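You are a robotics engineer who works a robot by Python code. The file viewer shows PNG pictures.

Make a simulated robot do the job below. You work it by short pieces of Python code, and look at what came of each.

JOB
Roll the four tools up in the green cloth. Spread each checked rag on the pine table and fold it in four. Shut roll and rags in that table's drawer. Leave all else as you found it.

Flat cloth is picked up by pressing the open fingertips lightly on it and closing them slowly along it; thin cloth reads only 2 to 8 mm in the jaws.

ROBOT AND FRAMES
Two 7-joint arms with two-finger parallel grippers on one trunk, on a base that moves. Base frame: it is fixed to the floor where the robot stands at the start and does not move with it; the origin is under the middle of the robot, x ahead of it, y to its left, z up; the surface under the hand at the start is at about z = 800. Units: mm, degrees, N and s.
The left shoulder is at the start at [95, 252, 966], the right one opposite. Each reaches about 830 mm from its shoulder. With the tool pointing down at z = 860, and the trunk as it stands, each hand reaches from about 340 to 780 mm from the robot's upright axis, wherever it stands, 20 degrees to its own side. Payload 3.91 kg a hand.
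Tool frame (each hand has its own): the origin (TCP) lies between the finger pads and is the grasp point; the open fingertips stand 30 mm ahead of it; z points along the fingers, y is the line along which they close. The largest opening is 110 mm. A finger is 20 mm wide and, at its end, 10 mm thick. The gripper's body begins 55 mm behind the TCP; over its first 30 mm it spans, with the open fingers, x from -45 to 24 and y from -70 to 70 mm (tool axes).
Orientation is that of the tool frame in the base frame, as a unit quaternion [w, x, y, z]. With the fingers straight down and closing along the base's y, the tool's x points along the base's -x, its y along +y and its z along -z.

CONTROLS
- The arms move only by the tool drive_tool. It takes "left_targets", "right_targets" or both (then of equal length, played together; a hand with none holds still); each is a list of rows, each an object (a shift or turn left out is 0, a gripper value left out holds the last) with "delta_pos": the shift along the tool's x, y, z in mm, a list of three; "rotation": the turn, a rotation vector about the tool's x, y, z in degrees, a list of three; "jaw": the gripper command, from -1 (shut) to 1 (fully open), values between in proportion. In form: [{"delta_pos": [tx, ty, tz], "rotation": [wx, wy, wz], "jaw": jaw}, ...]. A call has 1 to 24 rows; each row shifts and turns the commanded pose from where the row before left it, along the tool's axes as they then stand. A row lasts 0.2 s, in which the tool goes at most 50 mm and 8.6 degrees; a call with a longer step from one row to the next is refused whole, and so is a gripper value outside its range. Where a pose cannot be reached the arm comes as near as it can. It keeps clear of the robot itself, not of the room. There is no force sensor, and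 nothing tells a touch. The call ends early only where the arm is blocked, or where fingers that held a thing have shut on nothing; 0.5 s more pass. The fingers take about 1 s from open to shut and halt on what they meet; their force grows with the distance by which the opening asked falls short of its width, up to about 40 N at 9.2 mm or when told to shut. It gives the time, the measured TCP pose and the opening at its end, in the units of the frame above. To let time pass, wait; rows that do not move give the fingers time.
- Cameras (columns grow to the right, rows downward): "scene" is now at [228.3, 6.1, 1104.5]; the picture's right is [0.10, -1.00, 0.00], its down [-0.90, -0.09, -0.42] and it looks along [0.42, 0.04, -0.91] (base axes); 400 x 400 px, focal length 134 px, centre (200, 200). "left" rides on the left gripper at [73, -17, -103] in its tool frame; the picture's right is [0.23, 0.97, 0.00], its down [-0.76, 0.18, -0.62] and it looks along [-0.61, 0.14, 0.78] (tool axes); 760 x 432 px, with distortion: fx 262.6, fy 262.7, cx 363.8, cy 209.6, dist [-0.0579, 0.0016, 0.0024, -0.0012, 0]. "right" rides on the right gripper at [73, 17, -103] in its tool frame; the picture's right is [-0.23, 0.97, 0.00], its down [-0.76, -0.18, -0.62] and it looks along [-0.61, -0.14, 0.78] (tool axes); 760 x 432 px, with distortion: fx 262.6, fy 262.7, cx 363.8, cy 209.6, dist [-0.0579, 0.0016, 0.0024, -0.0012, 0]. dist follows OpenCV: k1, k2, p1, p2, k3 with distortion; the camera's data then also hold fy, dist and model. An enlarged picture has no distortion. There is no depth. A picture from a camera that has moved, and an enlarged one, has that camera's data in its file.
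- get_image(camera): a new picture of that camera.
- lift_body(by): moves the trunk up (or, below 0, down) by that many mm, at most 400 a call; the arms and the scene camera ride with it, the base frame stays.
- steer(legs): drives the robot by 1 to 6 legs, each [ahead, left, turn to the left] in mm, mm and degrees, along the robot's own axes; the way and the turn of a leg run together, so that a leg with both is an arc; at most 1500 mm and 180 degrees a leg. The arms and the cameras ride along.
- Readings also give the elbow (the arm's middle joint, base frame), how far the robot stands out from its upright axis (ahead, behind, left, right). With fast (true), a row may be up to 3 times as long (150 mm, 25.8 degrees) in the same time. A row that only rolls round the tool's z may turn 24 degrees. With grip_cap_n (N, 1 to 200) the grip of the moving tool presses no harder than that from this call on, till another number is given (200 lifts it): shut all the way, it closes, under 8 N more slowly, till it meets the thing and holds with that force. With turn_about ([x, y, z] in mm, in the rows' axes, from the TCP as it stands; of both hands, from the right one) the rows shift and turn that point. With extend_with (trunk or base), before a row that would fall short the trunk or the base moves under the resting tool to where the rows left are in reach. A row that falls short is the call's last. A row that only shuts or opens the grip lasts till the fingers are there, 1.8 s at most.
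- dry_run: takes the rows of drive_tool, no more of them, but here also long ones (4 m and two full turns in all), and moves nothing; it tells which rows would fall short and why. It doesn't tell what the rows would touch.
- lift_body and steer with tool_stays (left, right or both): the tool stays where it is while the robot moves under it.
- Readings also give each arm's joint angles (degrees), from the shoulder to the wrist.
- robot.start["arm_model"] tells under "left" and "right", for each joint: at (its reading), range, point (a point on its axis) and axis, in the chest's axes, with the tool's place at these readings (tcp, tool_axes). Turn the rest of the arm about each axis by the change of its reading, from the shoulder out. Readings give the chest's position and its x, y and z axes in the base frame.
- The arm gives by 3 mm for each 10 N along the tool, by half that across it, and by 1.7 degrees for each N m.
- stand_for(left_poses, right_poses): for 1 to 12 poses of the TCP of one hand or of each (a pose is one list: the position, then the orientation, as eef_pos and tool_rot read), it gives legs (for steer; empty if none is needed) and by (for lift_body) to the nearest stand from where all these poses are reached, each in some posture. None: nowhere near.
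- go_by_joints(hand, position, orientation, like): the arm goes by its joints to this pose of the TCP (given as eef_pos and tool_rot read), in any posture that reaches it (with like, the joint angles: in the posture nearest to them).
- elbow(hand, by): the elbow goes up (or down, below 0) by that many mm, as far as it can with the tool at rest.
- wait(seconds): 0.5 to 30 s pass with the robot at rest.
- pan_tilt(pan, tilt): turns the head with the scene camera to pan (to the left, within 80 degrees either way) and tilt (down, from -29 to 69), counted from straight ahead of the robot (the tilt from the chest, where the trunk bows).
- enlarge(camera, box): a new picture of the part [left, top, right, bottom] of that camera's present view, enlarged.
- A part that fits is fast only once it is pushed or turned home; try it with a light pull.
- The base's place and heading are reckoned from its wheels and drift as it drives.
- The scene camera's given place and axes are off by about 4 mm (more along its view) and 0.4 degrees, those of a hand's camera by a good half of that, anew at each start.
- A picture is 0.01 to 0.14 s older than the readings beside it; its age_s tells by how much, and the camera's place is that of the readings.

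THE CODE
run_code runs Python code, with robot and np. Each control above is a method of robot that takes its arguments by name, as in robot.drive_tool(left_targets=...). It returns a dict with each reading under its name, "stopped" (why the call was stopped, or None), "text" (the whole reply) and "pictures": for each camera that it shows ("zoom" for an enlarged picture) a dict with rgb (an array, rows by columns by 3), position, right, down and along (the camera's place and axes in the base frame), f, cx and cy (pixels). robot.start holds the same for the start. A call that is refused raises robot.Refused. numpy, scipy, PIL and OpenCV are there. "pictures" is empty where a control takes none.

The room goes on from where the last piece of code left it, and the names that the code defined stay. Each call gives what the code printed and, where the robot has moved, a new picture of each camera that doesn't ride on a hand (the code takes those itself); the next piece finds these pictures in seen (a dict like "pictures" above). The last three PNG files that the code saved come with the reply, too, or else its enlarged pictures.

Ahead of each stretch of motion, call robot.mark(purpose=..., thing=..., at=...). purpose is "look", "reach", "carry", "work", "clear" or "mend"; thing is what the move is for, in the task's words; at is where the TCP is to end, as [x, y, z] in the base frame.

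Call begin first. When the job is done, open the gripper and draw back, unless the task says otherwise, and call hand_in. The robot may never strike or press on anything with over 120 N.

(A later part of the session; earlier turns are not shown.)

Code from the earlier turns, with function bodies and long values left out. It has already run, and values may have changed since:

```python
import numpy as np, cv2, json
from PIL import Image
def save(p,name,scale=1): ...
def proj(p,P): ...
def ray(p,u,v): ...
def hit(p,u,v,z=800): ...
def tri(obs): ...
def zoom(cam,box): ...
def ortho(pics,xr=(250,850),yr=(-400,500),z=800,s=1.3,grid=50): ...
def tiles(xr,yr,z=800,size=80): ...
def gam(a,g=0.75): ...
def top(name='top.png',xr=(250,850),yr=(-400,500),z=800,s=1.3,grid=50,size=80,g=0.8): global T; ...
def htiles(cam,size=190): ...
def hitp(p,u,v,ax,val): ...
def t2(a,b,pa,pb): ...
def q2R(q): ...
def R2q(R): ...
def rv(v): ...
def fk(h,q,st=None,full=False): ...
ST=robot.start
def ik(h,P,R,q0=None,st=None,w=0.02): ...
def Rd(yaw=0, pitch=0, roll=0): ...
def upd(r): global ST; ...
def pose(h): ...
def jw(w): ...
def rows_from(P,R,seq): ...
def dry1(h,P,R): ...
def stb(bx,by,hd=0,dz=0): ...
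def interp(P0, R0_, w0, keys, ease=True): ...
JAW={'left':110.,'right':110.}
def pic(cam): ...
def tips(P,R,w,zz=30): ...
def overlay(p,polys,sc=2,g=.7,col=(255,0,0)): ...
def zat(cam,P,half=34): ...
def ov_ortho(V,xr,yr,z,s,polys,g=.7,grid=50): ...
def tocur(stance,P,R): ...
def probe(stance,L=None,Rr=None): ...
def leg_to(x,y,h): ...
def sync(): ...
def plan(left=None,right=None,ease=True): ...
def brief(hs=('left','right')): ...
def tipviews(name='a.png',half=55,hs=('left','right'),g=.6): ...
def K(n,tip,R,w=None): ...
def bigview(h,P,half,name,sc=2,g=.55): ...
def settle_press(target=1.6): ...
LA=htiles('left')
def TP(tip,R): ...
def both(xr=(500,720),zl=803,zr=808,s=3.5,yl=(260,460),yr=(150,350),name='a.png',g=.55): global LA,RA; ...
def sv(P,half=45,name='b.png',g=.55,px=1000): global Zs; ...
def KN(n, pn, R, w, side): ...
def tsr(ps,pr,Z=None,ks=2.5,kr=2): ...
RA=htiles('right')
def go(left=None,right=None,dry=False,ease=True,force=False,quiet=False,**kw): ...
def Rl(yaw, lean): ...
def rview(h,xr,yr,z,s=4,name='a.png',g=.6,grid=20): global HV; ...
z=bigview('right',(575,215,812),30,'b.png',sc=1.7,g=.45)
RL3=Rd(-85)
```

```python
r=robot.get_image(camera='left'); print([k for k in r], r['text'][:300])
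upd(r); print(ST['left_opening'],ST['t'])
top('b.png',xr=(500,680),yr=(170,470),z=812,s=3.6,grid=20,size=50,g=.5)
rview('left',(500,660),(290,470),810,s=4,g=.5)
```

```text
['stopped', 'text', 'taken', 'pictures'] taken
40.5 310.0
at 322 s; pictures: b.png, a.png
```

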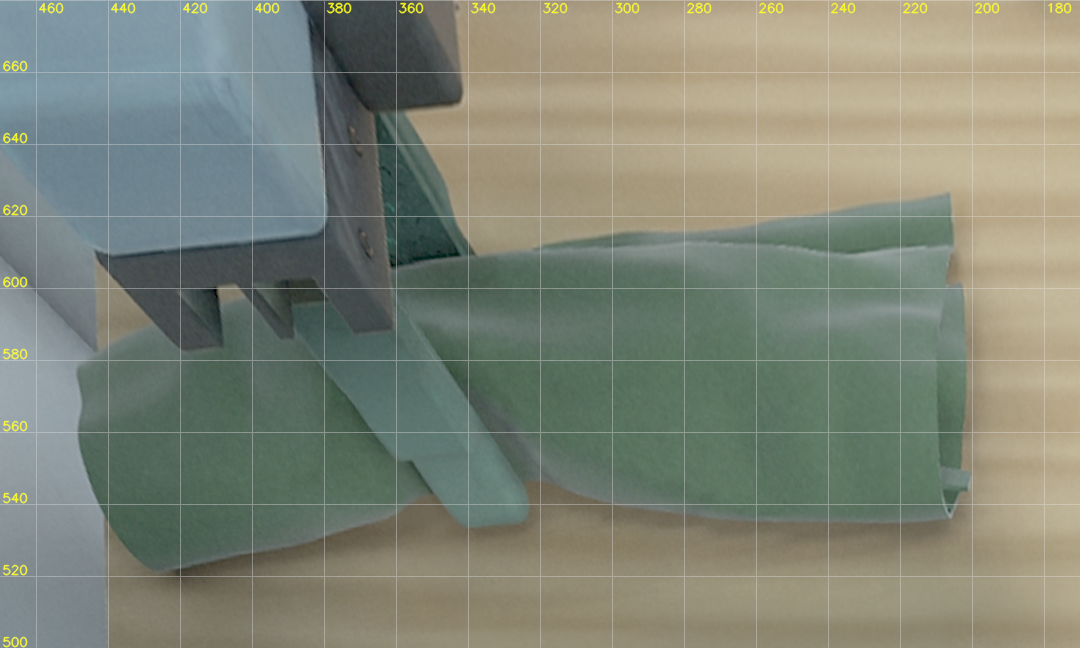

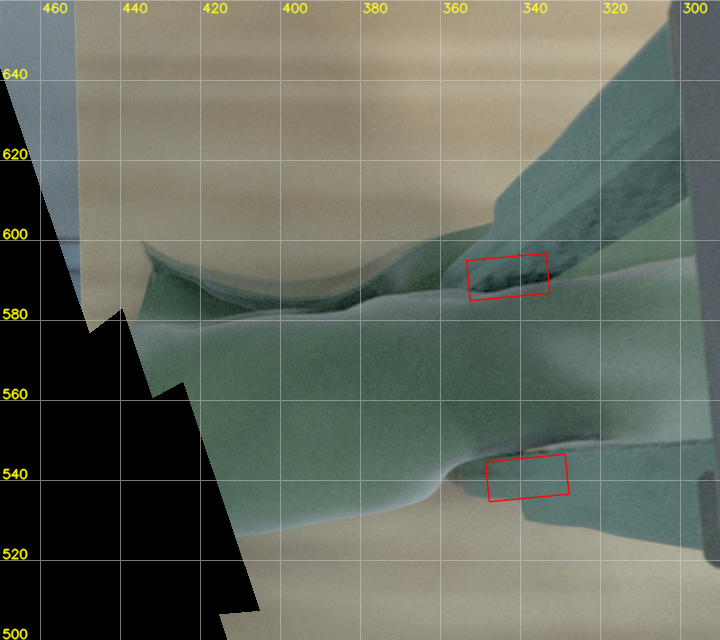

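```python
robot.mark(purpose='carry',thing='tool roll',at=[540,412,830])
go(left=[K(3,(566,342,834),RL3)],quiet=True)
print(ST['left_opening'])
if ST['left_opening']>3.5:
    go(left=[K(11,(541,368,840),Rd(1))])
sv((550,370,830),55,'a.png',px=1000)
```

```text
left err [-0.8 -1.1 -0.3] rot err [-0.1 -0.2  0.4]
40.8
  left err [-1.1 -0.2  0.7] rot err [-0.2 -0.2  0.3]
  left [539.9 367.8 870.7] z-ax [0.0, -0.0, -1.0] y-ax [-0.02, 1.0, -0.0] open 40.1 q [144, 41, -94, 107, 104, -93, 62] elb [362, 620, 1038]
  t 326.2 base [58.4, 140.5, 6.6] chest [135.8, 146.0, 977.4]
at 327 s; pictures: scene, a.png
```

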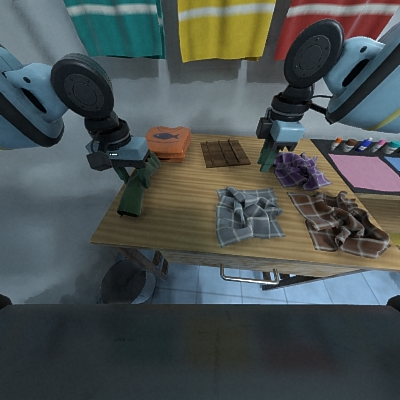

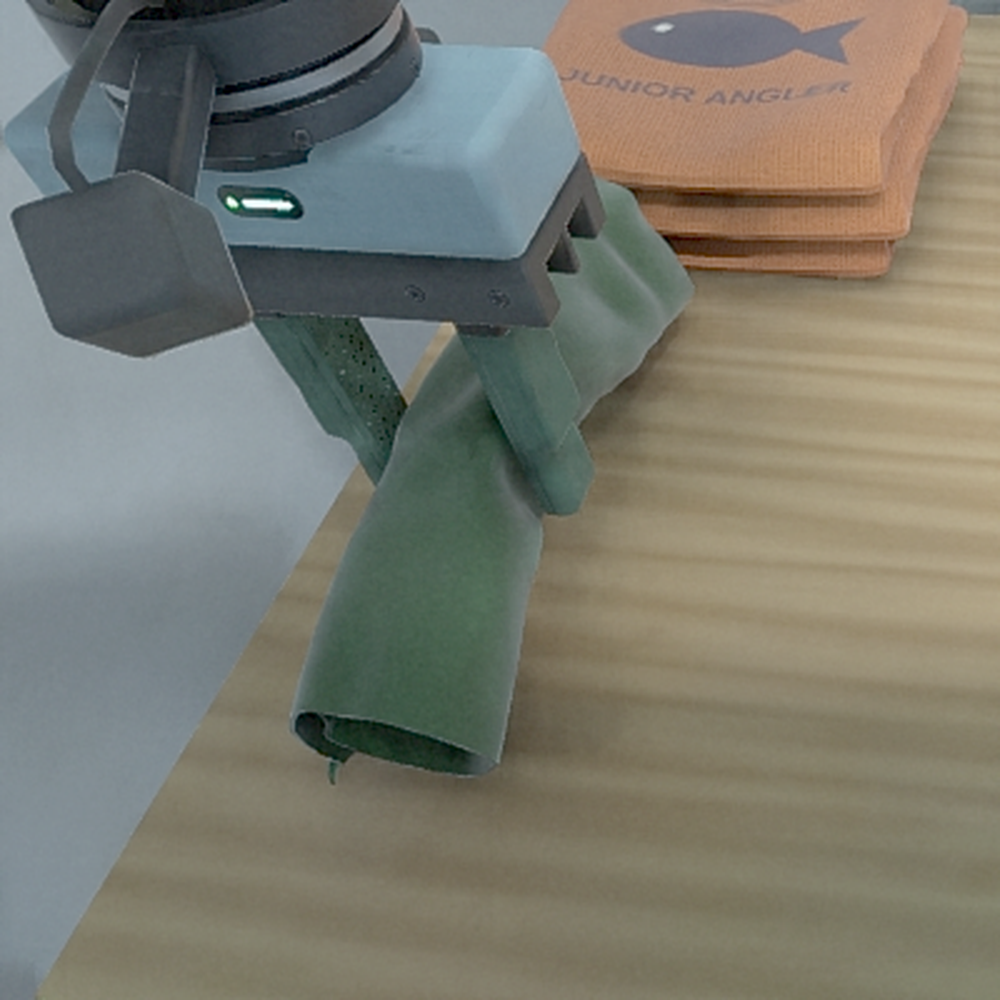

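```python
R5=Rd(1)
go(left=[K(2,(541,372,824),R5),K(3,(541,400,808),R5),K(2,(541,410,800),R5)],ease=False,quiet=True)
print(ST['left_opening'])
JAW['left']=ST['left_opening']
robot.mark(purpose='clear',thing='tool roll',at=[541,405,890])
go(left=[K(2,(541,410,800.5),R5,62),K(3,(541,408,862),R5,64)])
sv((550,400,815),55,'a.png',px=1000)
rview('left',(410,700),(320,480),812,s=3.4,name='b.png',g=.5)
```

```text
left err [-1.5 -0.6  0.9] rot err [-0.2 -0.1  0. ]
40.1
  left err [-1.4 -0.2  0. ] rot err [-0.2 -0.1  0. ]
  left [539.6 407.8 892. ] z-ax [0.0, -0.0, -1.0] y-ax [-0.02, 1.0, -0.0] open 64.9 q [146, 46, -94, 106, 105, -95, 56] elb [339, 640, 1045]
  t 334.1 base [58.4, 140.5, 6.6] chest [135.4, 145.8, 978.1]
at 334 s; pictures: scene, a.png, b.png
```

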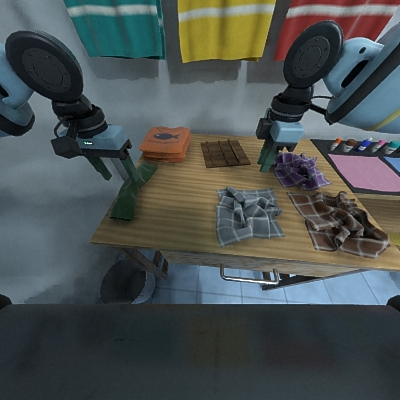

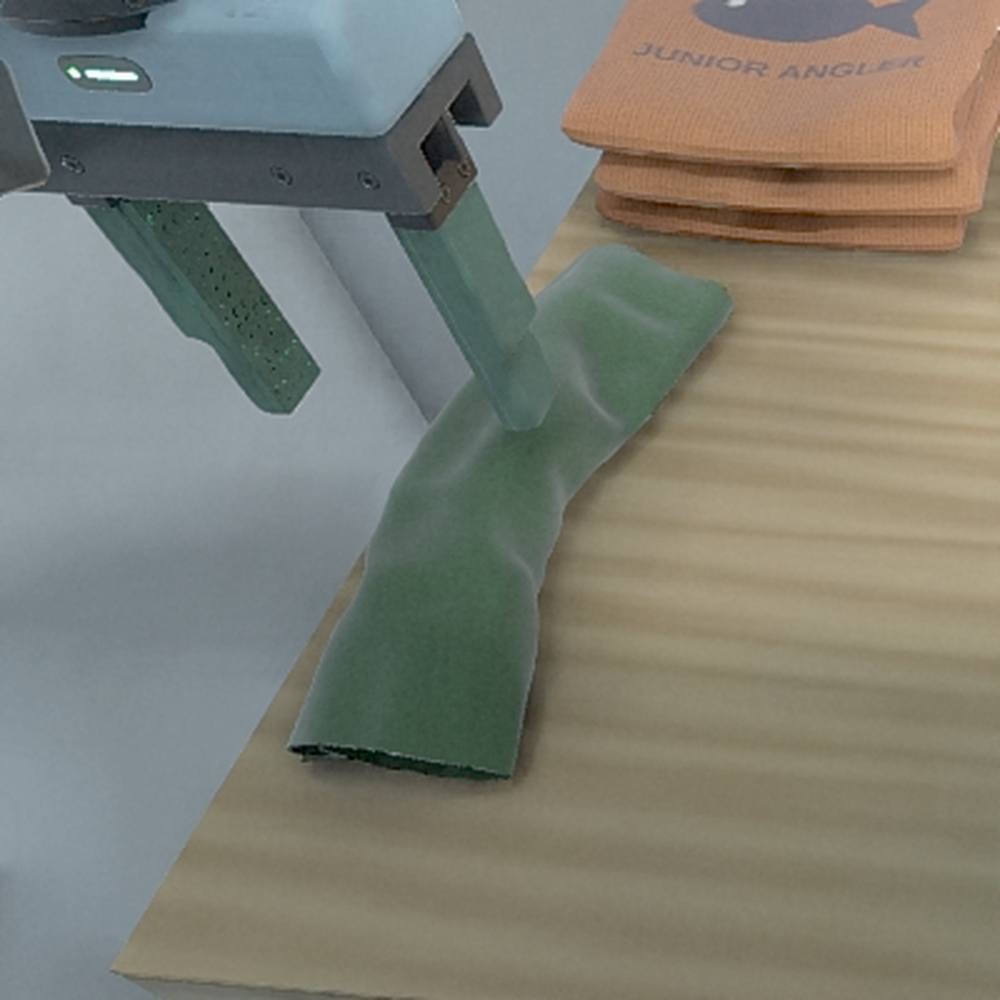

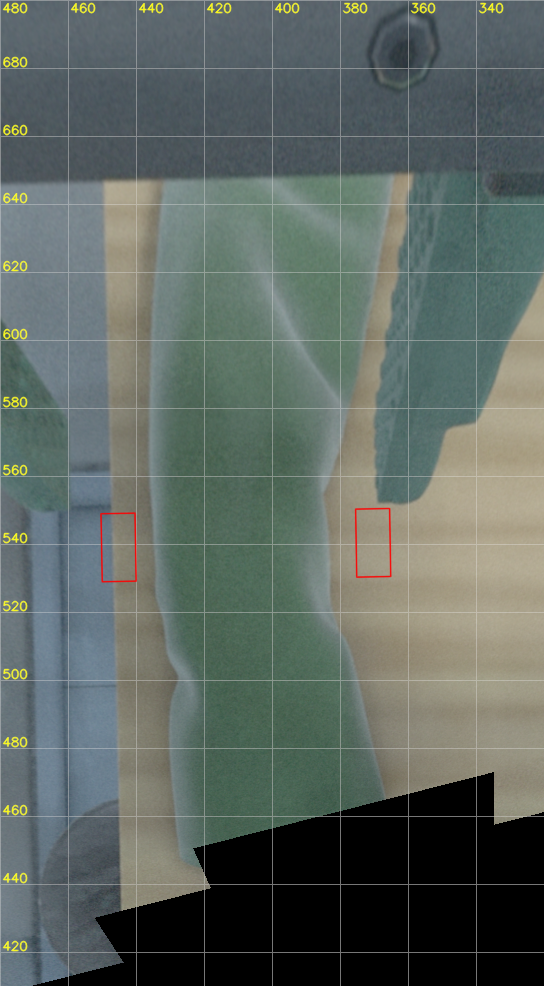

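```python
def dr(L=None,Rr=None,stance=None):
    a={}
    for h,s in (('left',L),('right',Rr)):
        if s is None: continue
        P,R=pose(h); seq=[(np.array(t,float)-30*r_[:,2],r_) for t,r_ in s]
        if stance is not None: seq=[tocur(stance,p,r_) for p,r_ in seq]
        a[h+'_targets']=rows_from(P,R,[(p,r_,None) for p,r_ in seq])
    return robot.dry_run(**a)['text']
L=[((480,300,880),Rd(-60)),((424,122,830),Rd(-112)),((424,122,798),Rd(-112)),((500,220,950),Rd(-120)),((670,335,1060),Rd(-135)),((545,335,920),Rd(-135)),((418,335,800),Rd(-135))]
Rr=[((540,0,880),Rd(120)),((462,-16,830),Rd(146)),((462,-16,802),Rd(146)),((520,20,950),Rd(140)),((670,112,1060),Rd(135)),((545,112,920),Rd(135)),((418,112,804),Rd(135))]
print(dr(L,Rr))
for st in [(20,130,5),(0,120,0),(58,100,0),(20,100,0)]:
    print(st,dr(L,Rr,st))
for h in ('left','right'): print(h,[j['range'] for j in robot.start['arm_model'][h]['joints']] if 'joints' in robot.start['arm_model'][h] else robot.start['arm_model'][h])
```

```text
every row is in reach
(20, 130, 5) left hand would fall short: row 5 (row 5: joint 6 at its end (1 is at the shoulder); short by 21.0 mm and 1.0 degrees; another posture of the arm reaches the last pose; with extend_with the robot looks for a place from which the rows are in reach)
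right hand would fall short: row 5 (row 5: joint 6 at its end (1 is at the shoulder); short by 19.0 mm and 0.0 degrees; another posture of the arm reaches the last pose; with extend_with the robot looks for a place from which the rows are in reach)
(0, 120, 0) left hand would fall short: row 5 (row 5: joint 6 at its end (1 is at the shoulder); short by 18.0 mm and 1.0 degrees; another posture of the arm reaches the last pose; with extend_with the robot looks for a place from which the rows are in reach)
right hand would fall short: row 5, 6 (row 5: joint 6 at its end (1 is at the shoulder); short by 63.0 mm and 1.0 degrees; another posture of the arm reaches the last pose; with extend_with the robot looks for a place from which the rows are in reach)
(58, 100, 0) right hand would fall short: row 5 (row 5: the arm would meet the robot's body; short by 28.0 mm and 1.0 degrees; another posture of the arm reaches the last pose; with extend_with the robot looks for a place from which the rows are in reach)
(20, 100, 0) right hand would fall short: row 5, 6 (row 5: the arm would meet the robot's body; short by 56.0 mm and 1.0 degrees; another posture of the arm reaches the last pose; with extend_with the robot looks for a place from which the rows are in reach)
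left {'at': [142.09, 49.28, -92.15, 100.74, 101.18, -97.26, 51.88], 'range': [[-66.0, 170.0], [-23.0, 147.0], [-147.0, 147.0], [2.0, 144.0], [-164.0, 164.0], [-115.0, 115.0], [-172.0, 172.0]], 'point': [[20.0, 182.0, 0.0], [20.0, 252.0, 0.0], [60.0, 327.7, 51.4], [168.3, 484.7, 188.5], [223.3, 426.5, 252.9], [309.3, 263.3, 350.8], [342.6, 263.4, 307.0]], 'axis': [[0.0, -1.0, 0.0], [-0.7889, 0.0, 0.6145], [-0.4008, -0.7579, -0.5146], [0.7709, 0.0245, -0.6365], [-0.4117, 0.7817, -0.4685], [-0.6263, -0.6161, -0.4777], [-0.6048, -0.0027, 0.7964]], 'slides': [False, False, False, False, False, False, False], 'tcp': [424.2, 263.8, 199.5], 'tool_axes': [[-0.7964, 0.0016, -0.6048], [-0.0004, 1.0, 0.0031], [0.6048, 0.0027, -0.7964]]}
right {'at': [140.16, 47.5, -90.75, 97.54, 99.4, -96.96, 50.7], 'range': [[-66.0, 170.0], [-23.0, 147.0], [-147.0, 147.0], [2.0, 144.0], [-164.0, 164.0], [-115.0, 115.0], [-172.0, 172.0]], 'point': [[20.0, -182.0, 0.0], [20.0, -252.0, 0.0], [63.2, -325.6, 51.8], [178.5, -477.1, 189.4], [234.7, -421.0, 254.7], [322.7, -260.9, 355.9], [356.6, -260.8, 312.6]], 'axis': [[0.0, -1.0, 0.0], [0.7678, 0.0, -0.6406], [0.4328, -0.7373, 0.5188], [-0.7616, 0.0088, 0.648], [0.4214, 0.7664, 0.4848], [0.6101, -0.6351, 0.4737], [0.615, 0.0026, -0.7885]], 'slides': [False, False, False, False, False, False, False], 'tcp': [439.6, -260.4, 206.1], 'tool_axes': [[-0.7885, 0.0022, -0.615], [0.0001, 1.0, 0.0034], [0.615, 0.0026, -0.7885]]}
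at 334 s; pictures: scene
```

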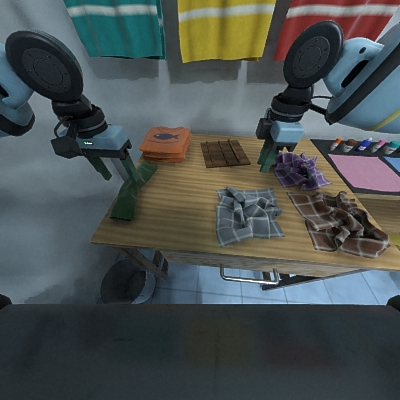

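```python
robot.mark(purpose='reach',thing='grey checked rag, near corners',at=[424,122,828])
go(left=[K(7,(470,260,865),Rd(-58),40),K(7,(421,123,826),Rd(-112),24)],right=[K(7,(540,-5,875),Rd(120),24),K(7,(461,-19,832),Rd(146),24)])
def bv(zl=799,zr=803,half=55,s=6,name='a.png',g=.6,grid=10,cl=None,cr=None,extra=([],[])):
    global LA,RA
    ims=[]
    for h,z,c,ex in (('left',zl,cl,extra[0]),('right',zr,cr,extra[1])):
        P,R=pose(h); t=P+30*R[:,2] if c is None else c
        cx,cy=round(t[0]/10)*10,round(t[1]/10)*10
        V=htiles(h)
        if h=='left': LA=V
        else: RA=V
        ims.append(ov_ortho(V,(cx-half,cx+half),(cy-half,cy+half),z,s,tips(P,R,ST[h+'_opening'])+list(ex),grid=grid,g=g))
    Image.fromarray(np.hstack(ims)).save(name)
bv(half=60,grid=20)
```

```text
left err [ 0.1 -1.2 -0.5] rot err [0.2 0.1 0.2]
  right err [ 0.9 -0.2  0.4] rot err [-0.2 -0.2  0.3]
  left [421.1 121.8 855.5] z-ax [-0.0, 0.0, -1.0] y-ax [0.93, -0.37, -0.0] open 25.8 q [139, 4, -85, 110, 102, -91, -11] elb [449, 428, 1033]
  right [461.9 -19.2 862.4] z-ax [0.0, -0.0, -1.0] y-ax [-0.56, -0.83, 0.0] open 24.5 q [135, 52, -80, 134, 104, -99, -57] elb [430, -321, 1000]
  t 337.5 base [58.4, 140.5, 6.6] chest [135.3, 145.9, 978.2]
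at 337 s; pictures: scene, a.png
```

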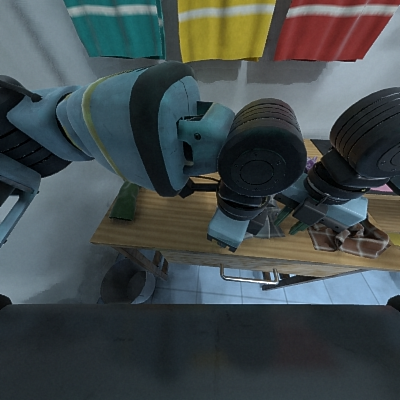

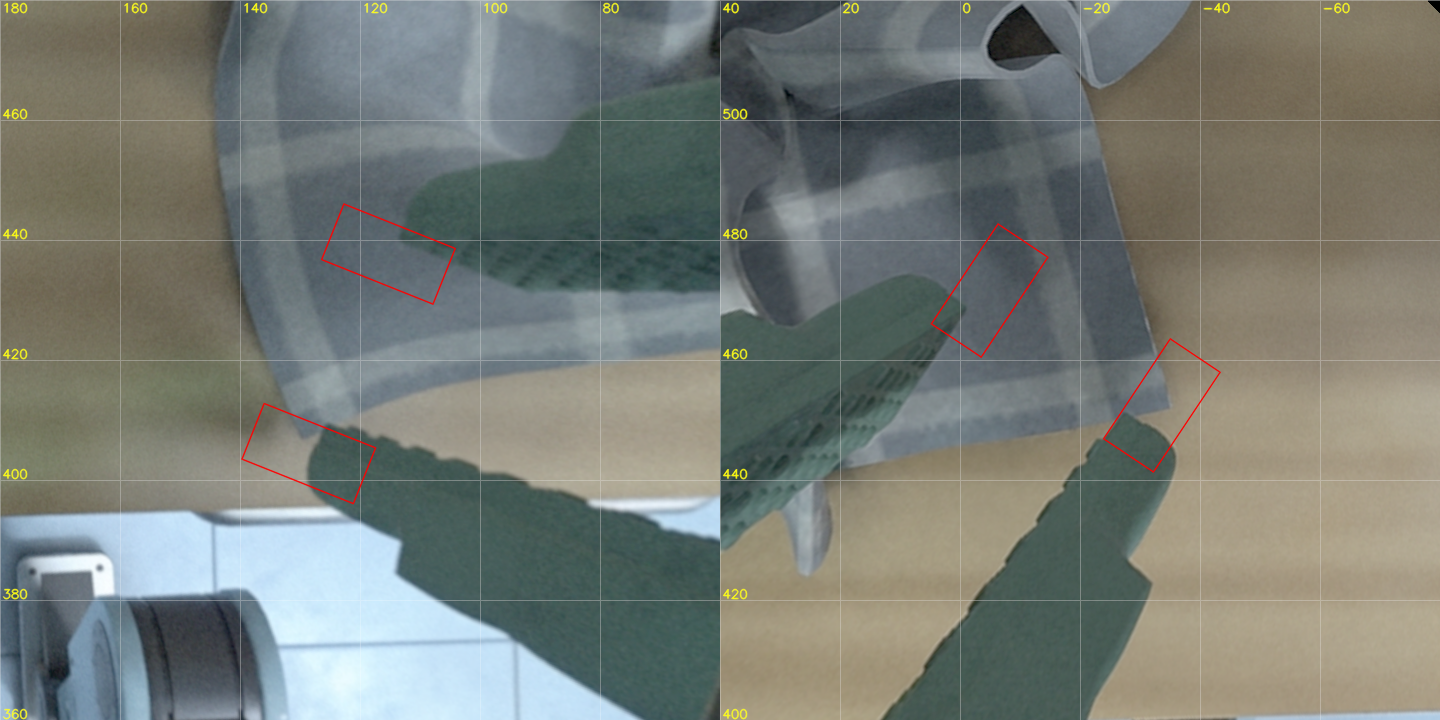

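```python
def yaw_for(d,near):
    a=np.degrees(np.arctan2(-d[0],d[1]))
    return a+180*round((near-a)/180)
def cpk(C,d,z,near,a=8,b=27):
    d=np.array(d,float); d/=np.linalg.norm(d); R=Rd(yaw_for(d,near)); p=(*(np.array(C)+d*b),z); s=(-d[0],-d[1],0)
    return [KN(3,p,R,b-a,s)],[KN(5,p,R,0,s),KN(1,np.array(p)+[0,0,1.5],R,0,s)]
l1,l2=cpk((407,129.5),(0.93,-0.37),796.8,-112); r1,r2=cpk((452,-35),(0.53,0.85),800.8,146)
go(left=l1,right=r1,quiet=True)
go(left=l2,right=r2,ease=False,grip_cap_n=15)
tipviews('a.png',45)
```

```text
left err [-0.9 -1.2  2.3] rot err [0.2 0.1 0.3]
  right err [ 0.8 -0.1  2.5] rot err [-0.1 -0.3  0.3]
  left err [-1.  -0.9  1. ] rot err [0.  0.2 0.3]
  right err [ 0.2 -0.1  1.5] rot err [-0.2 -0.2  0.3]
  left [429.7 119.2 829.3] z-ax [-0.0, 0.0, -1.0] y-ax [0.93, -0.36, -0.0] open 0.0 q [136, 4, -88, 110, 99, -90, -12] elb [452, 427, 1017]
  right [465.7 -13.5 833.8] z-ax [0.0, -0.0, -1.0] y-ax [-0.53, -0.85, 0.0] open 0.0 q [132, 52, -82, 134, 99, -96, -59] elb [434, -318, 987]
  t 341.2 base [58.5, 140.5, 6.6] chest [135.1, 145.9, 978.6]
at 341 s; pictures: scene, a.png
```

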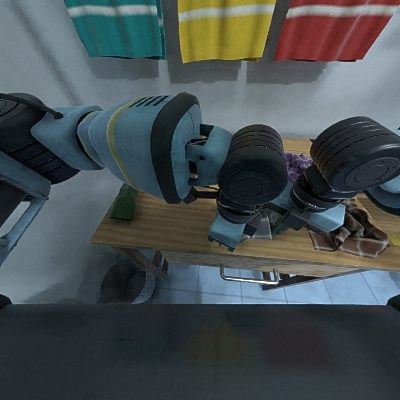

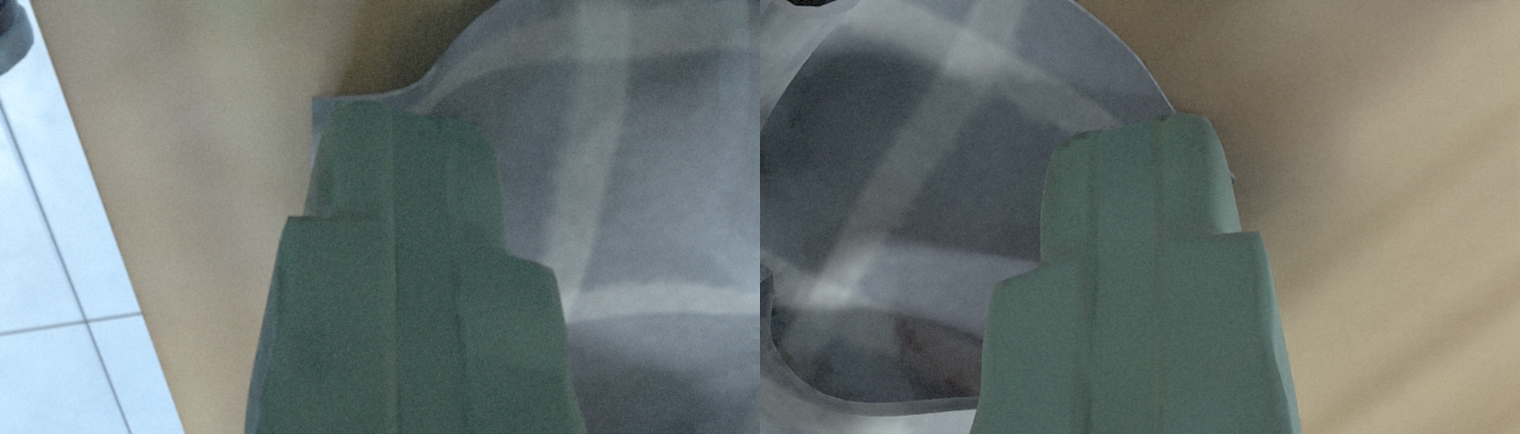

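```python
bv(half=60,grid=20,cl=(420,120),cr=(460,-20))
tipviews('b.png',22)
```

```text
at 341 s; pictures: a.png, b.png
```

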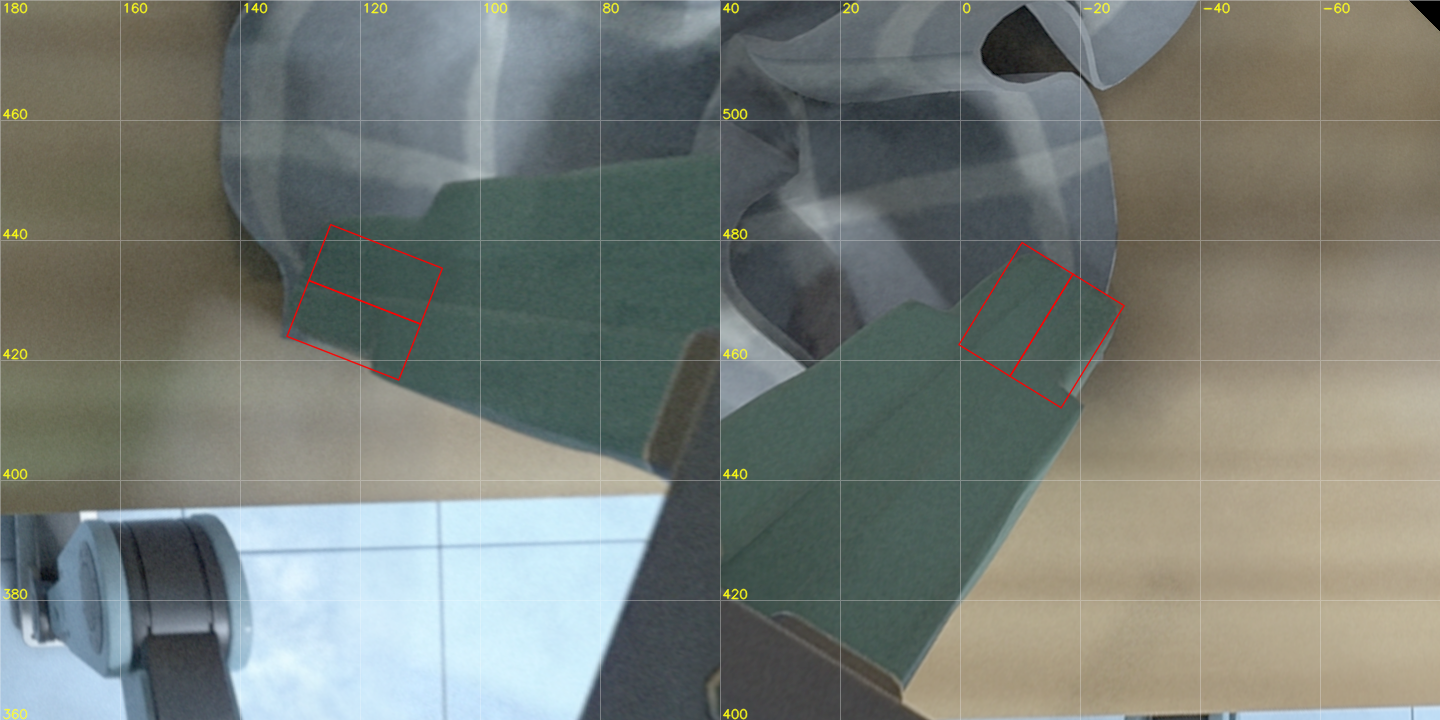

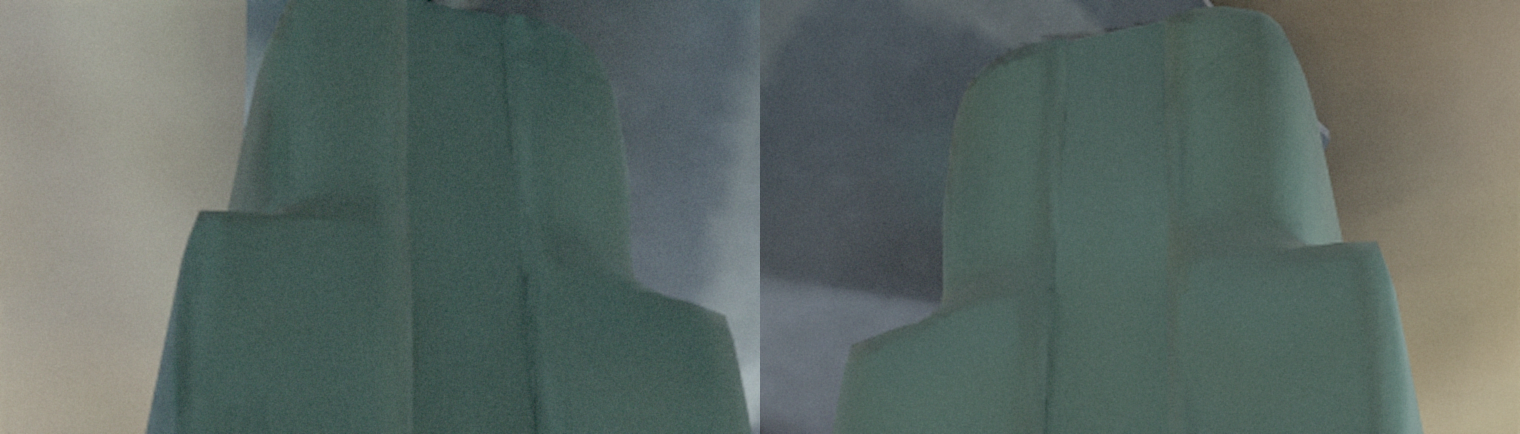

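```python
robot.mark(purpose='mend',thing='grey checked rag, pinch the corners again',at=[438,120,828])
go(left=[K(2,(431,121,816),Rd(-112),0),K(2,(436,120,822),Rd(-112),38)],right=[K(2,(466,-13,820),Rd(148),0),K(2,(470,-7,828),Rd(148),38)],quiet=True)
bv(half=60,grid=20,cl=(440,120),cr=(470,-10))
```

```text
left err [-0.1 -0.8 -0.4] rot err [0.  0.  0.2]
  right err [ 1.2 -0.6  0.7] rot err [-0.1 -0.1  0.3]
at 342 s; pictures: scene, a.png
```

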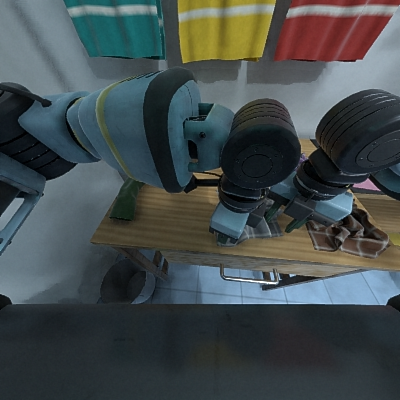

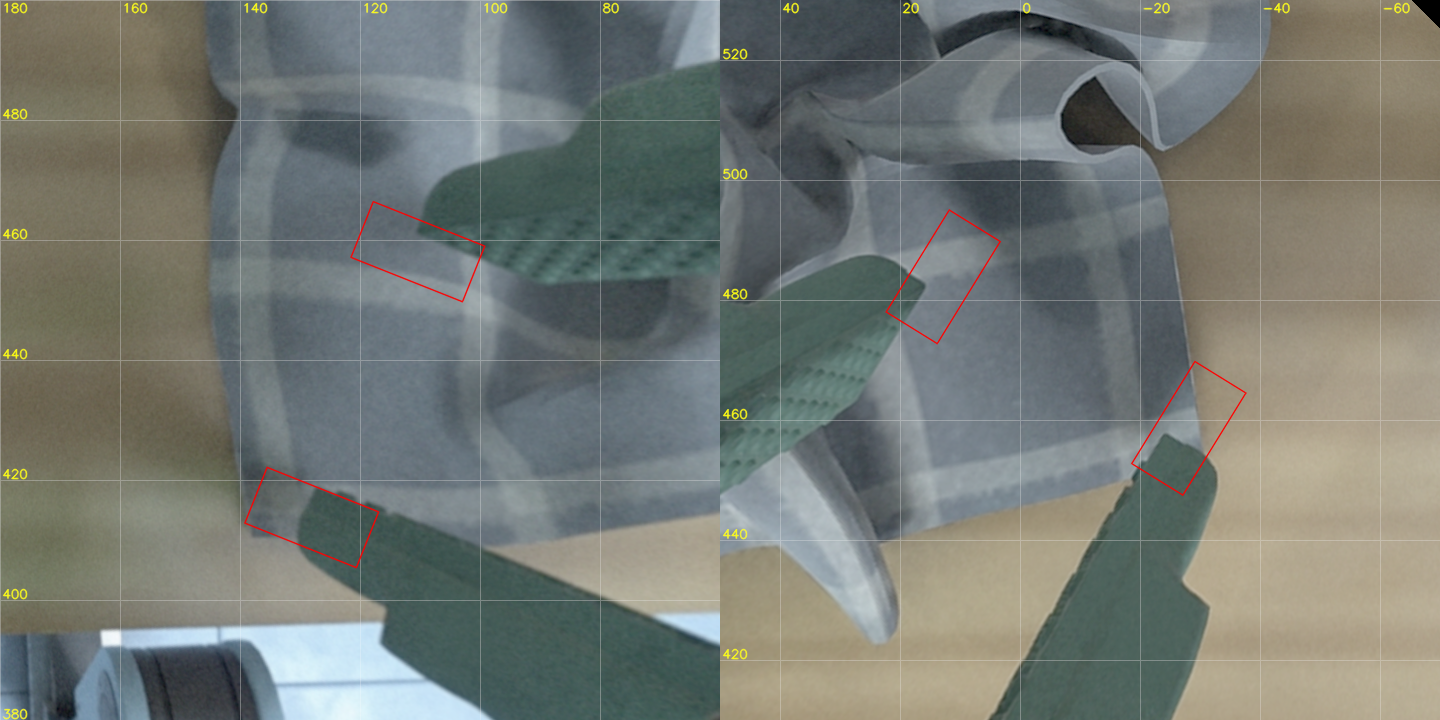

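```python
l1,l2=cpk((410.5,138),(0.75,-0.66),796.5,-112,8,44); r1,r2=cpk((452,-31),(0.56,0.83),800.5,146,8,44)
go(left=l1,right=r1,quiet=True)
go(left=l2,right=r2,ease=False,grip_cap_n=15)
tipviews('a.png',45)
```

```text
left err [-0.8 -1.4  2.6] rot err [ 0.   0.3 -0.1]
  right err [ 1.1 -0.6  2.6] rot err [-0.2 -0.2  0.2]
  left err [-0.5 -0.8  1.1] rot err [-0.1 -0.   0. ]
  right err [ 0.6 -0.7  1.4] rot err [-0.2 -0.2  0.2]
  left [441.9 109.1 829.1] z-ax [0.0, -0.0, -1.0] y-ax [0.75, -0.66, 0.0] open 1.7 q [135, 2, -87, 106, 98, -91, -34] elb [454, 418, 1010]
  right [476.4   3.5 833.4] z-ax [0.0, -0.0, -1.0] y-ax [-0.56, -0.83, 0.0] open 2.7 q [132, 48, -83, 131, 99, -96, -56] elb [447, -301, 988]
  t 346.8 base [58.4, 140.5, 6.6] chest [135.0, 145.9, 978.8]
at 347 s; pictures: scene, a.png
```

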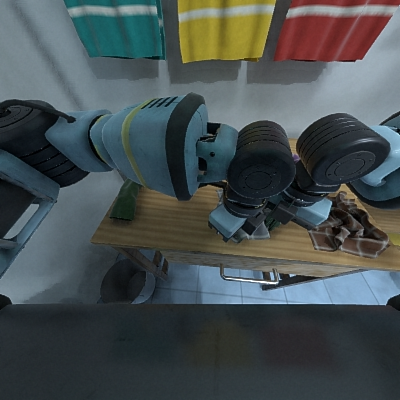

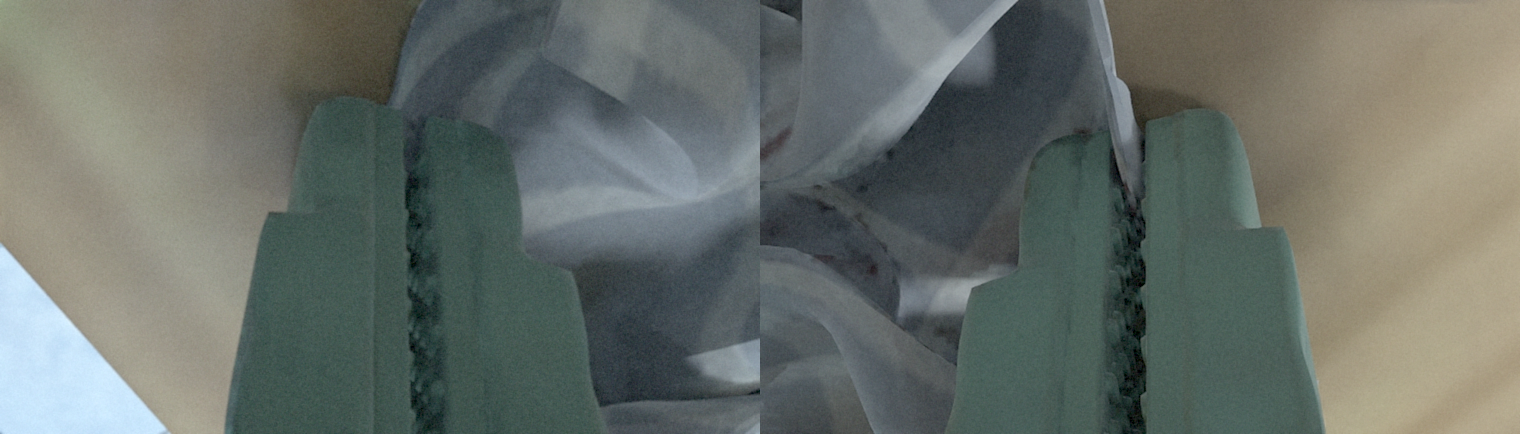

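```python
robot.mark(purpose='carry',thing='grey checked rag, lift to hang it open',at=[640,322,1090])
go(left=[K(3,(450,130,850),Rd(-132)),K(5,(520,225,960),Rd(-135,10)),K(5,(650,322,1065),Rd(-135,20))],
   right=[K(3,(480,-5,854),Rd(144)),K(5,(525,45,964),Rd(138,10)),K(5,(650,122,1069),Rd(135,20))])
z=zoom('scene',[70,20,290,240]); Image.fromarray(gam(z['rgb'],.7)).resize((1000,1000),Image.LANCZOS).save('a.png'); Zs=z
tipviews('b.png',70)
```

```text
stretched 1.15 rows 15
  left err [-125.4  -98.5 -103.6] rot err [ 0.1 10.   0.2]
  right err [-119.3  -77.9 -102.8] rot err [-0.7 10.   3. ]
  left [514.3 223.5 989.6] z-ax [0.17, 0.0, -0.98] y-ax [0.7, -0.7, 0.12] open 0.0 q [148, 19, -76, 102, 103, -104, -55] elb [415, 510, 1084]
  right [520.4  44.1 994.4] z-ax [0.17, 0.0, -0.98] y-ax [-0.66, -0.74, -0.12] open 2.7 q [149, 36, -75, 113, 107, -107, -51] elb [460, -245, 1078]
  t 349.1 base [58.4, 140.4, 6.6] chest [135.5, 145.6, 978.2]
STOPPED stopped in row 10 (left hand): the held thing left the tool; the commanded pose is now the measured one
Traceback (most recent call last):
  File "code109", line 2, in <module>
    go(left=[K(3,(450,130,850),Rd(-132)),K(5,(520,225,960),Rd(-135,10)),K(5,(650,322,1065),Rd(-135,20))],
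    ~~^^^^^^^^^^^^^^^^^^^^^^^^^^^^^^^^^^^^^^^^^^^^^^^^^^^^^^^^^^^^^^^^^^^^^^^^^^^^^^^^^^^^^^^^^^^^^^^^^^^
  File "code73", line 28, in go
    if not force: raise RuntimeError('stopped')
                  ^^^^^^^^^^^^^^^^^^^^^^^^^^^^^
RuntimeError: stopped
at 349 s; pictures: scene
```

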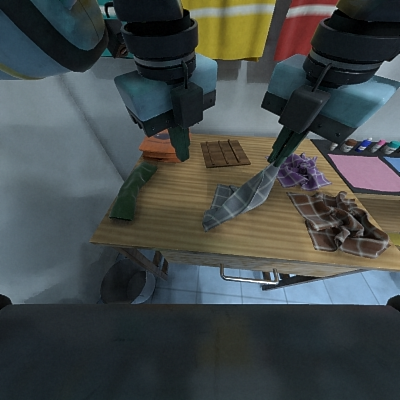

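```python
sv((520,95,860),55,'a.png',g=.7)
Image.fromarray(gam(pic('left')['rgb'],.7)).resize((1330,756),Image.LANCZOS).save('b.png')
top('c.png',xr=(400,660),yr=(-30,230),z=803,s=4,grid=20,size=40,g=.7)
```

```text
at 350 s; pictures: a.png, b.png, c.png
```

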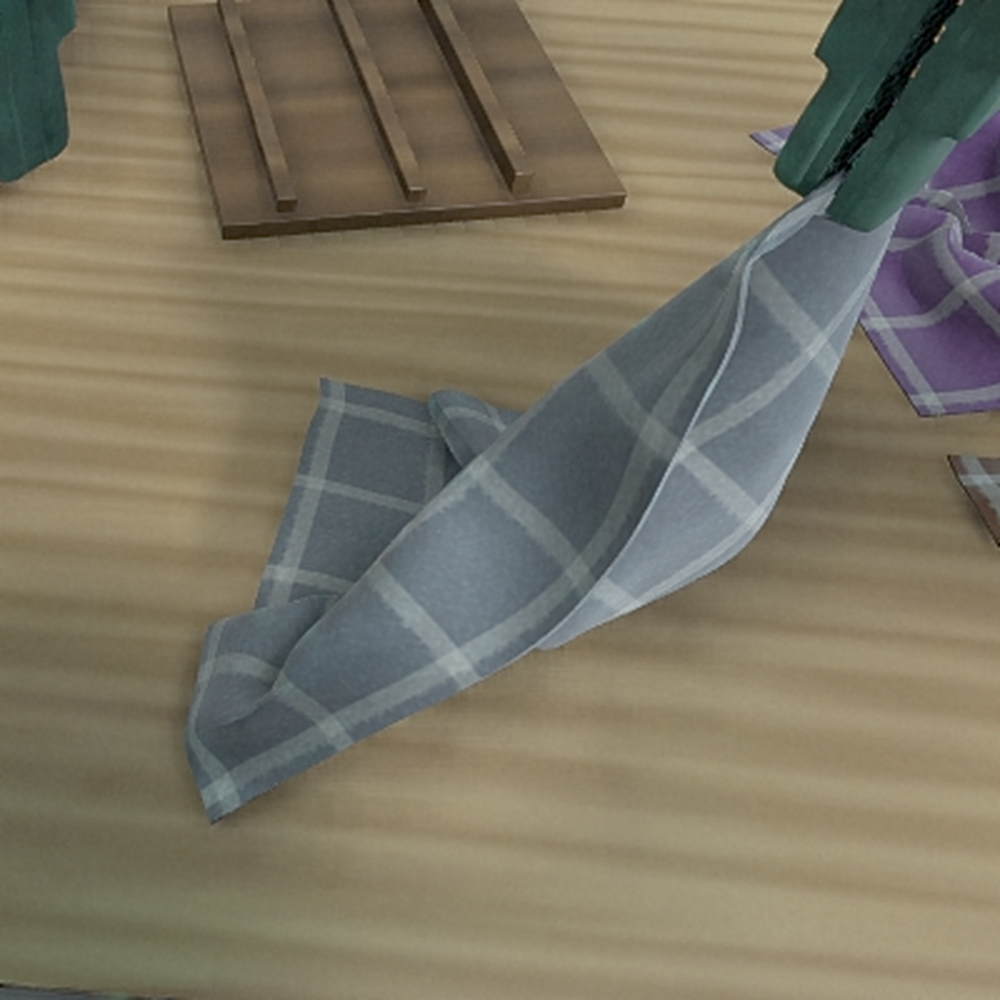

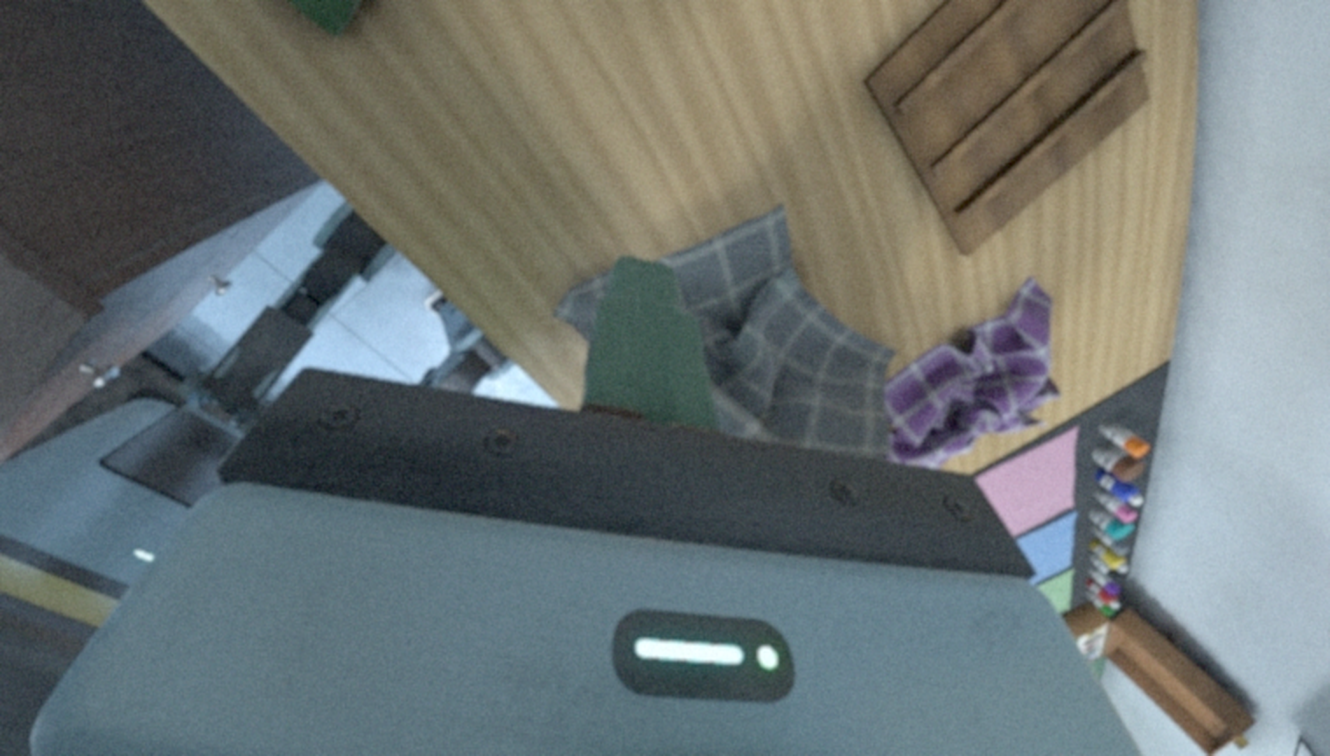

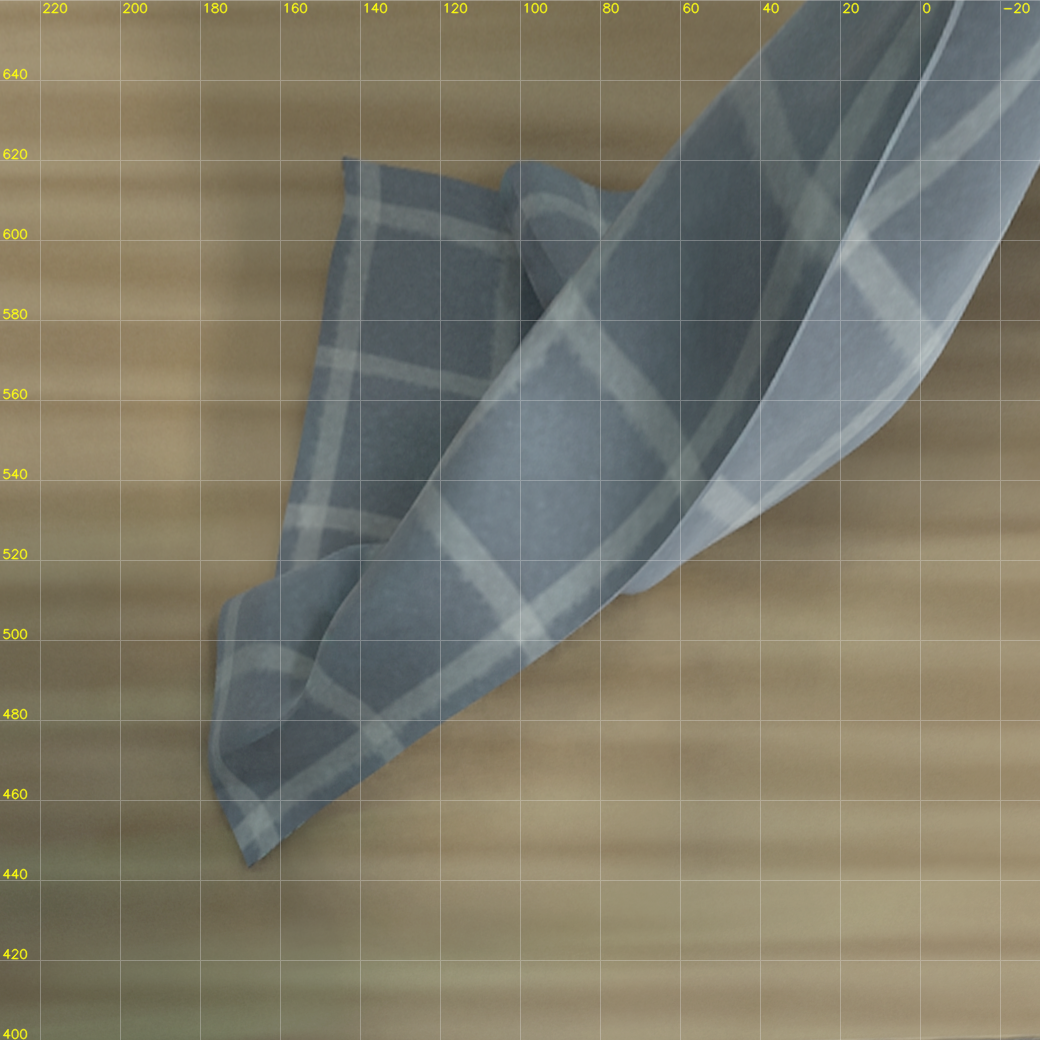

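```python
JAW['left']=0;JAW['right']=0
robot.mark(purpose='mend',thing='grey checked rag, slipped corner',at=[458,158,828])
go(left=[K(7,(456,157,836),Rd(-143),30)],right=[K(7,(505,8,895),Rd(138,4),0)])
rview('left',(410,530),(90,210),799,s=6,grid=20)
top('b.png',xr=(400,660),yr=(-30,230),z=803,s=3,grid=20,size=40,g=.7)
```

```text
left err [-0.1  0.2  0.1] rot err [ 0.1  0.  -0.1]
  right err [ 0.1  0.1 -0.6] rot err [-0.1 -0.1  0.2]
  left [455.9 157.2 866.1] z-ax [-0.0, 0.0, -1.0] y-ax [0.6, -0.8, -0.0] open 30.3 q [136, 10, -82, 109, 101, -96, -50] elb [446, 463, 1019]
  right [503.    8.1 924.3] z-ax [0.07, -0.0, -1.0] y-ax [-0.67, -0.75, -0.05] open 2.7 q [142, 45, -78, 123, 107, -103, -51] elb [450, -287, 1035]
  t 351.5 base [58.4, 140.5, 6.6] chest [135.5, 145.9, 978.5]
at 352 s; pictures: scene, a.png, b.png
```

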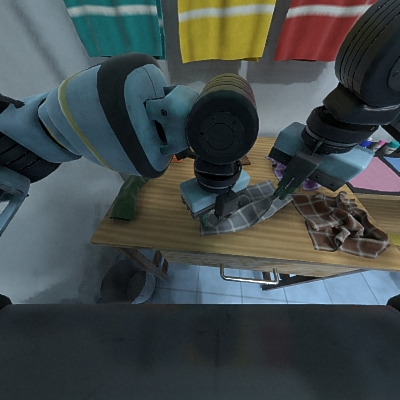

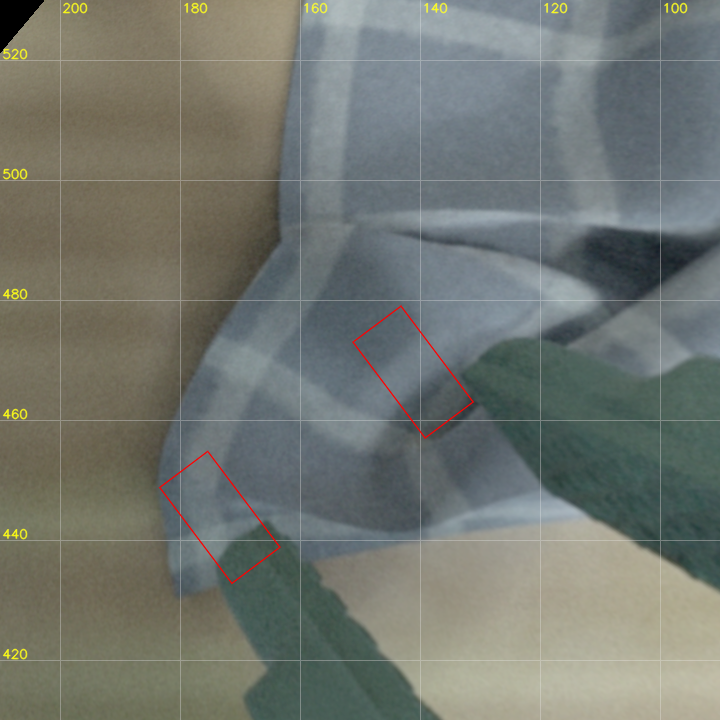

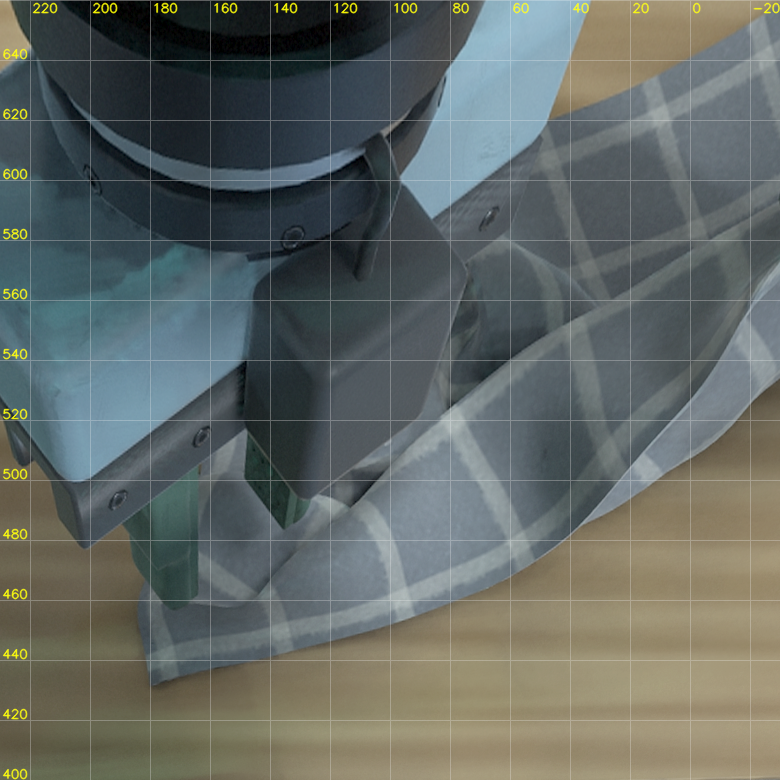

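```python
def epk(E,d,z,near,a=5,b=34,n=7,nd=3):
    # E: point on the cloth's edge, d: inward direction; inner finger stands still
    d=np.array(d,float); d/=np.linalg.norm(d); R=Rd(yaw_for(d,near)); p=np.array((*(np.array(E)+d*b),z)); s=(-d[0],-d[1],0)
    return [KN(nd,p,R,b-a,s)],[KN(n,p,R,0,s),KN(1,p+[0,0,1.5],R,0,s)],(p,R,b-a,s)
l1,l2,(p,R,w,s)=epk((435.5,161),(0.96,0.28),796.8,-80,3,33)
go(left=[KN(8,p+[0,0,32],R,w,s)]+l1,quiet=True)
go(left=l2,ease=False,grip_cap_n=18)
tipviews('a.png',45,hs=('left',))
sv((455,165,810),30,'b.png',g=.7,px=800)
```

```text
stretched 1.15 rows 12
  left err [-0.4  0.4  2.7] rot err [ 0.  -0.2  0.2]
  left err [-0.1  0.1  1.3] rot err [-0.3 -0.   0.3]
  left [465.6 169.9 829.6] z-ax [0.0, -0.01, -1.0] y-ax [0.96, 0.28, -0.0] open 3.1 q [137, 13, -90, 110, 99, -89, 18] elb [443, 479, 1020]
  t 356.8 base [58.4, 140.5, 6.6] chest [135.3, 145.8, 977.7]
at 357 s; pictures: scene, a.png, b.png
```

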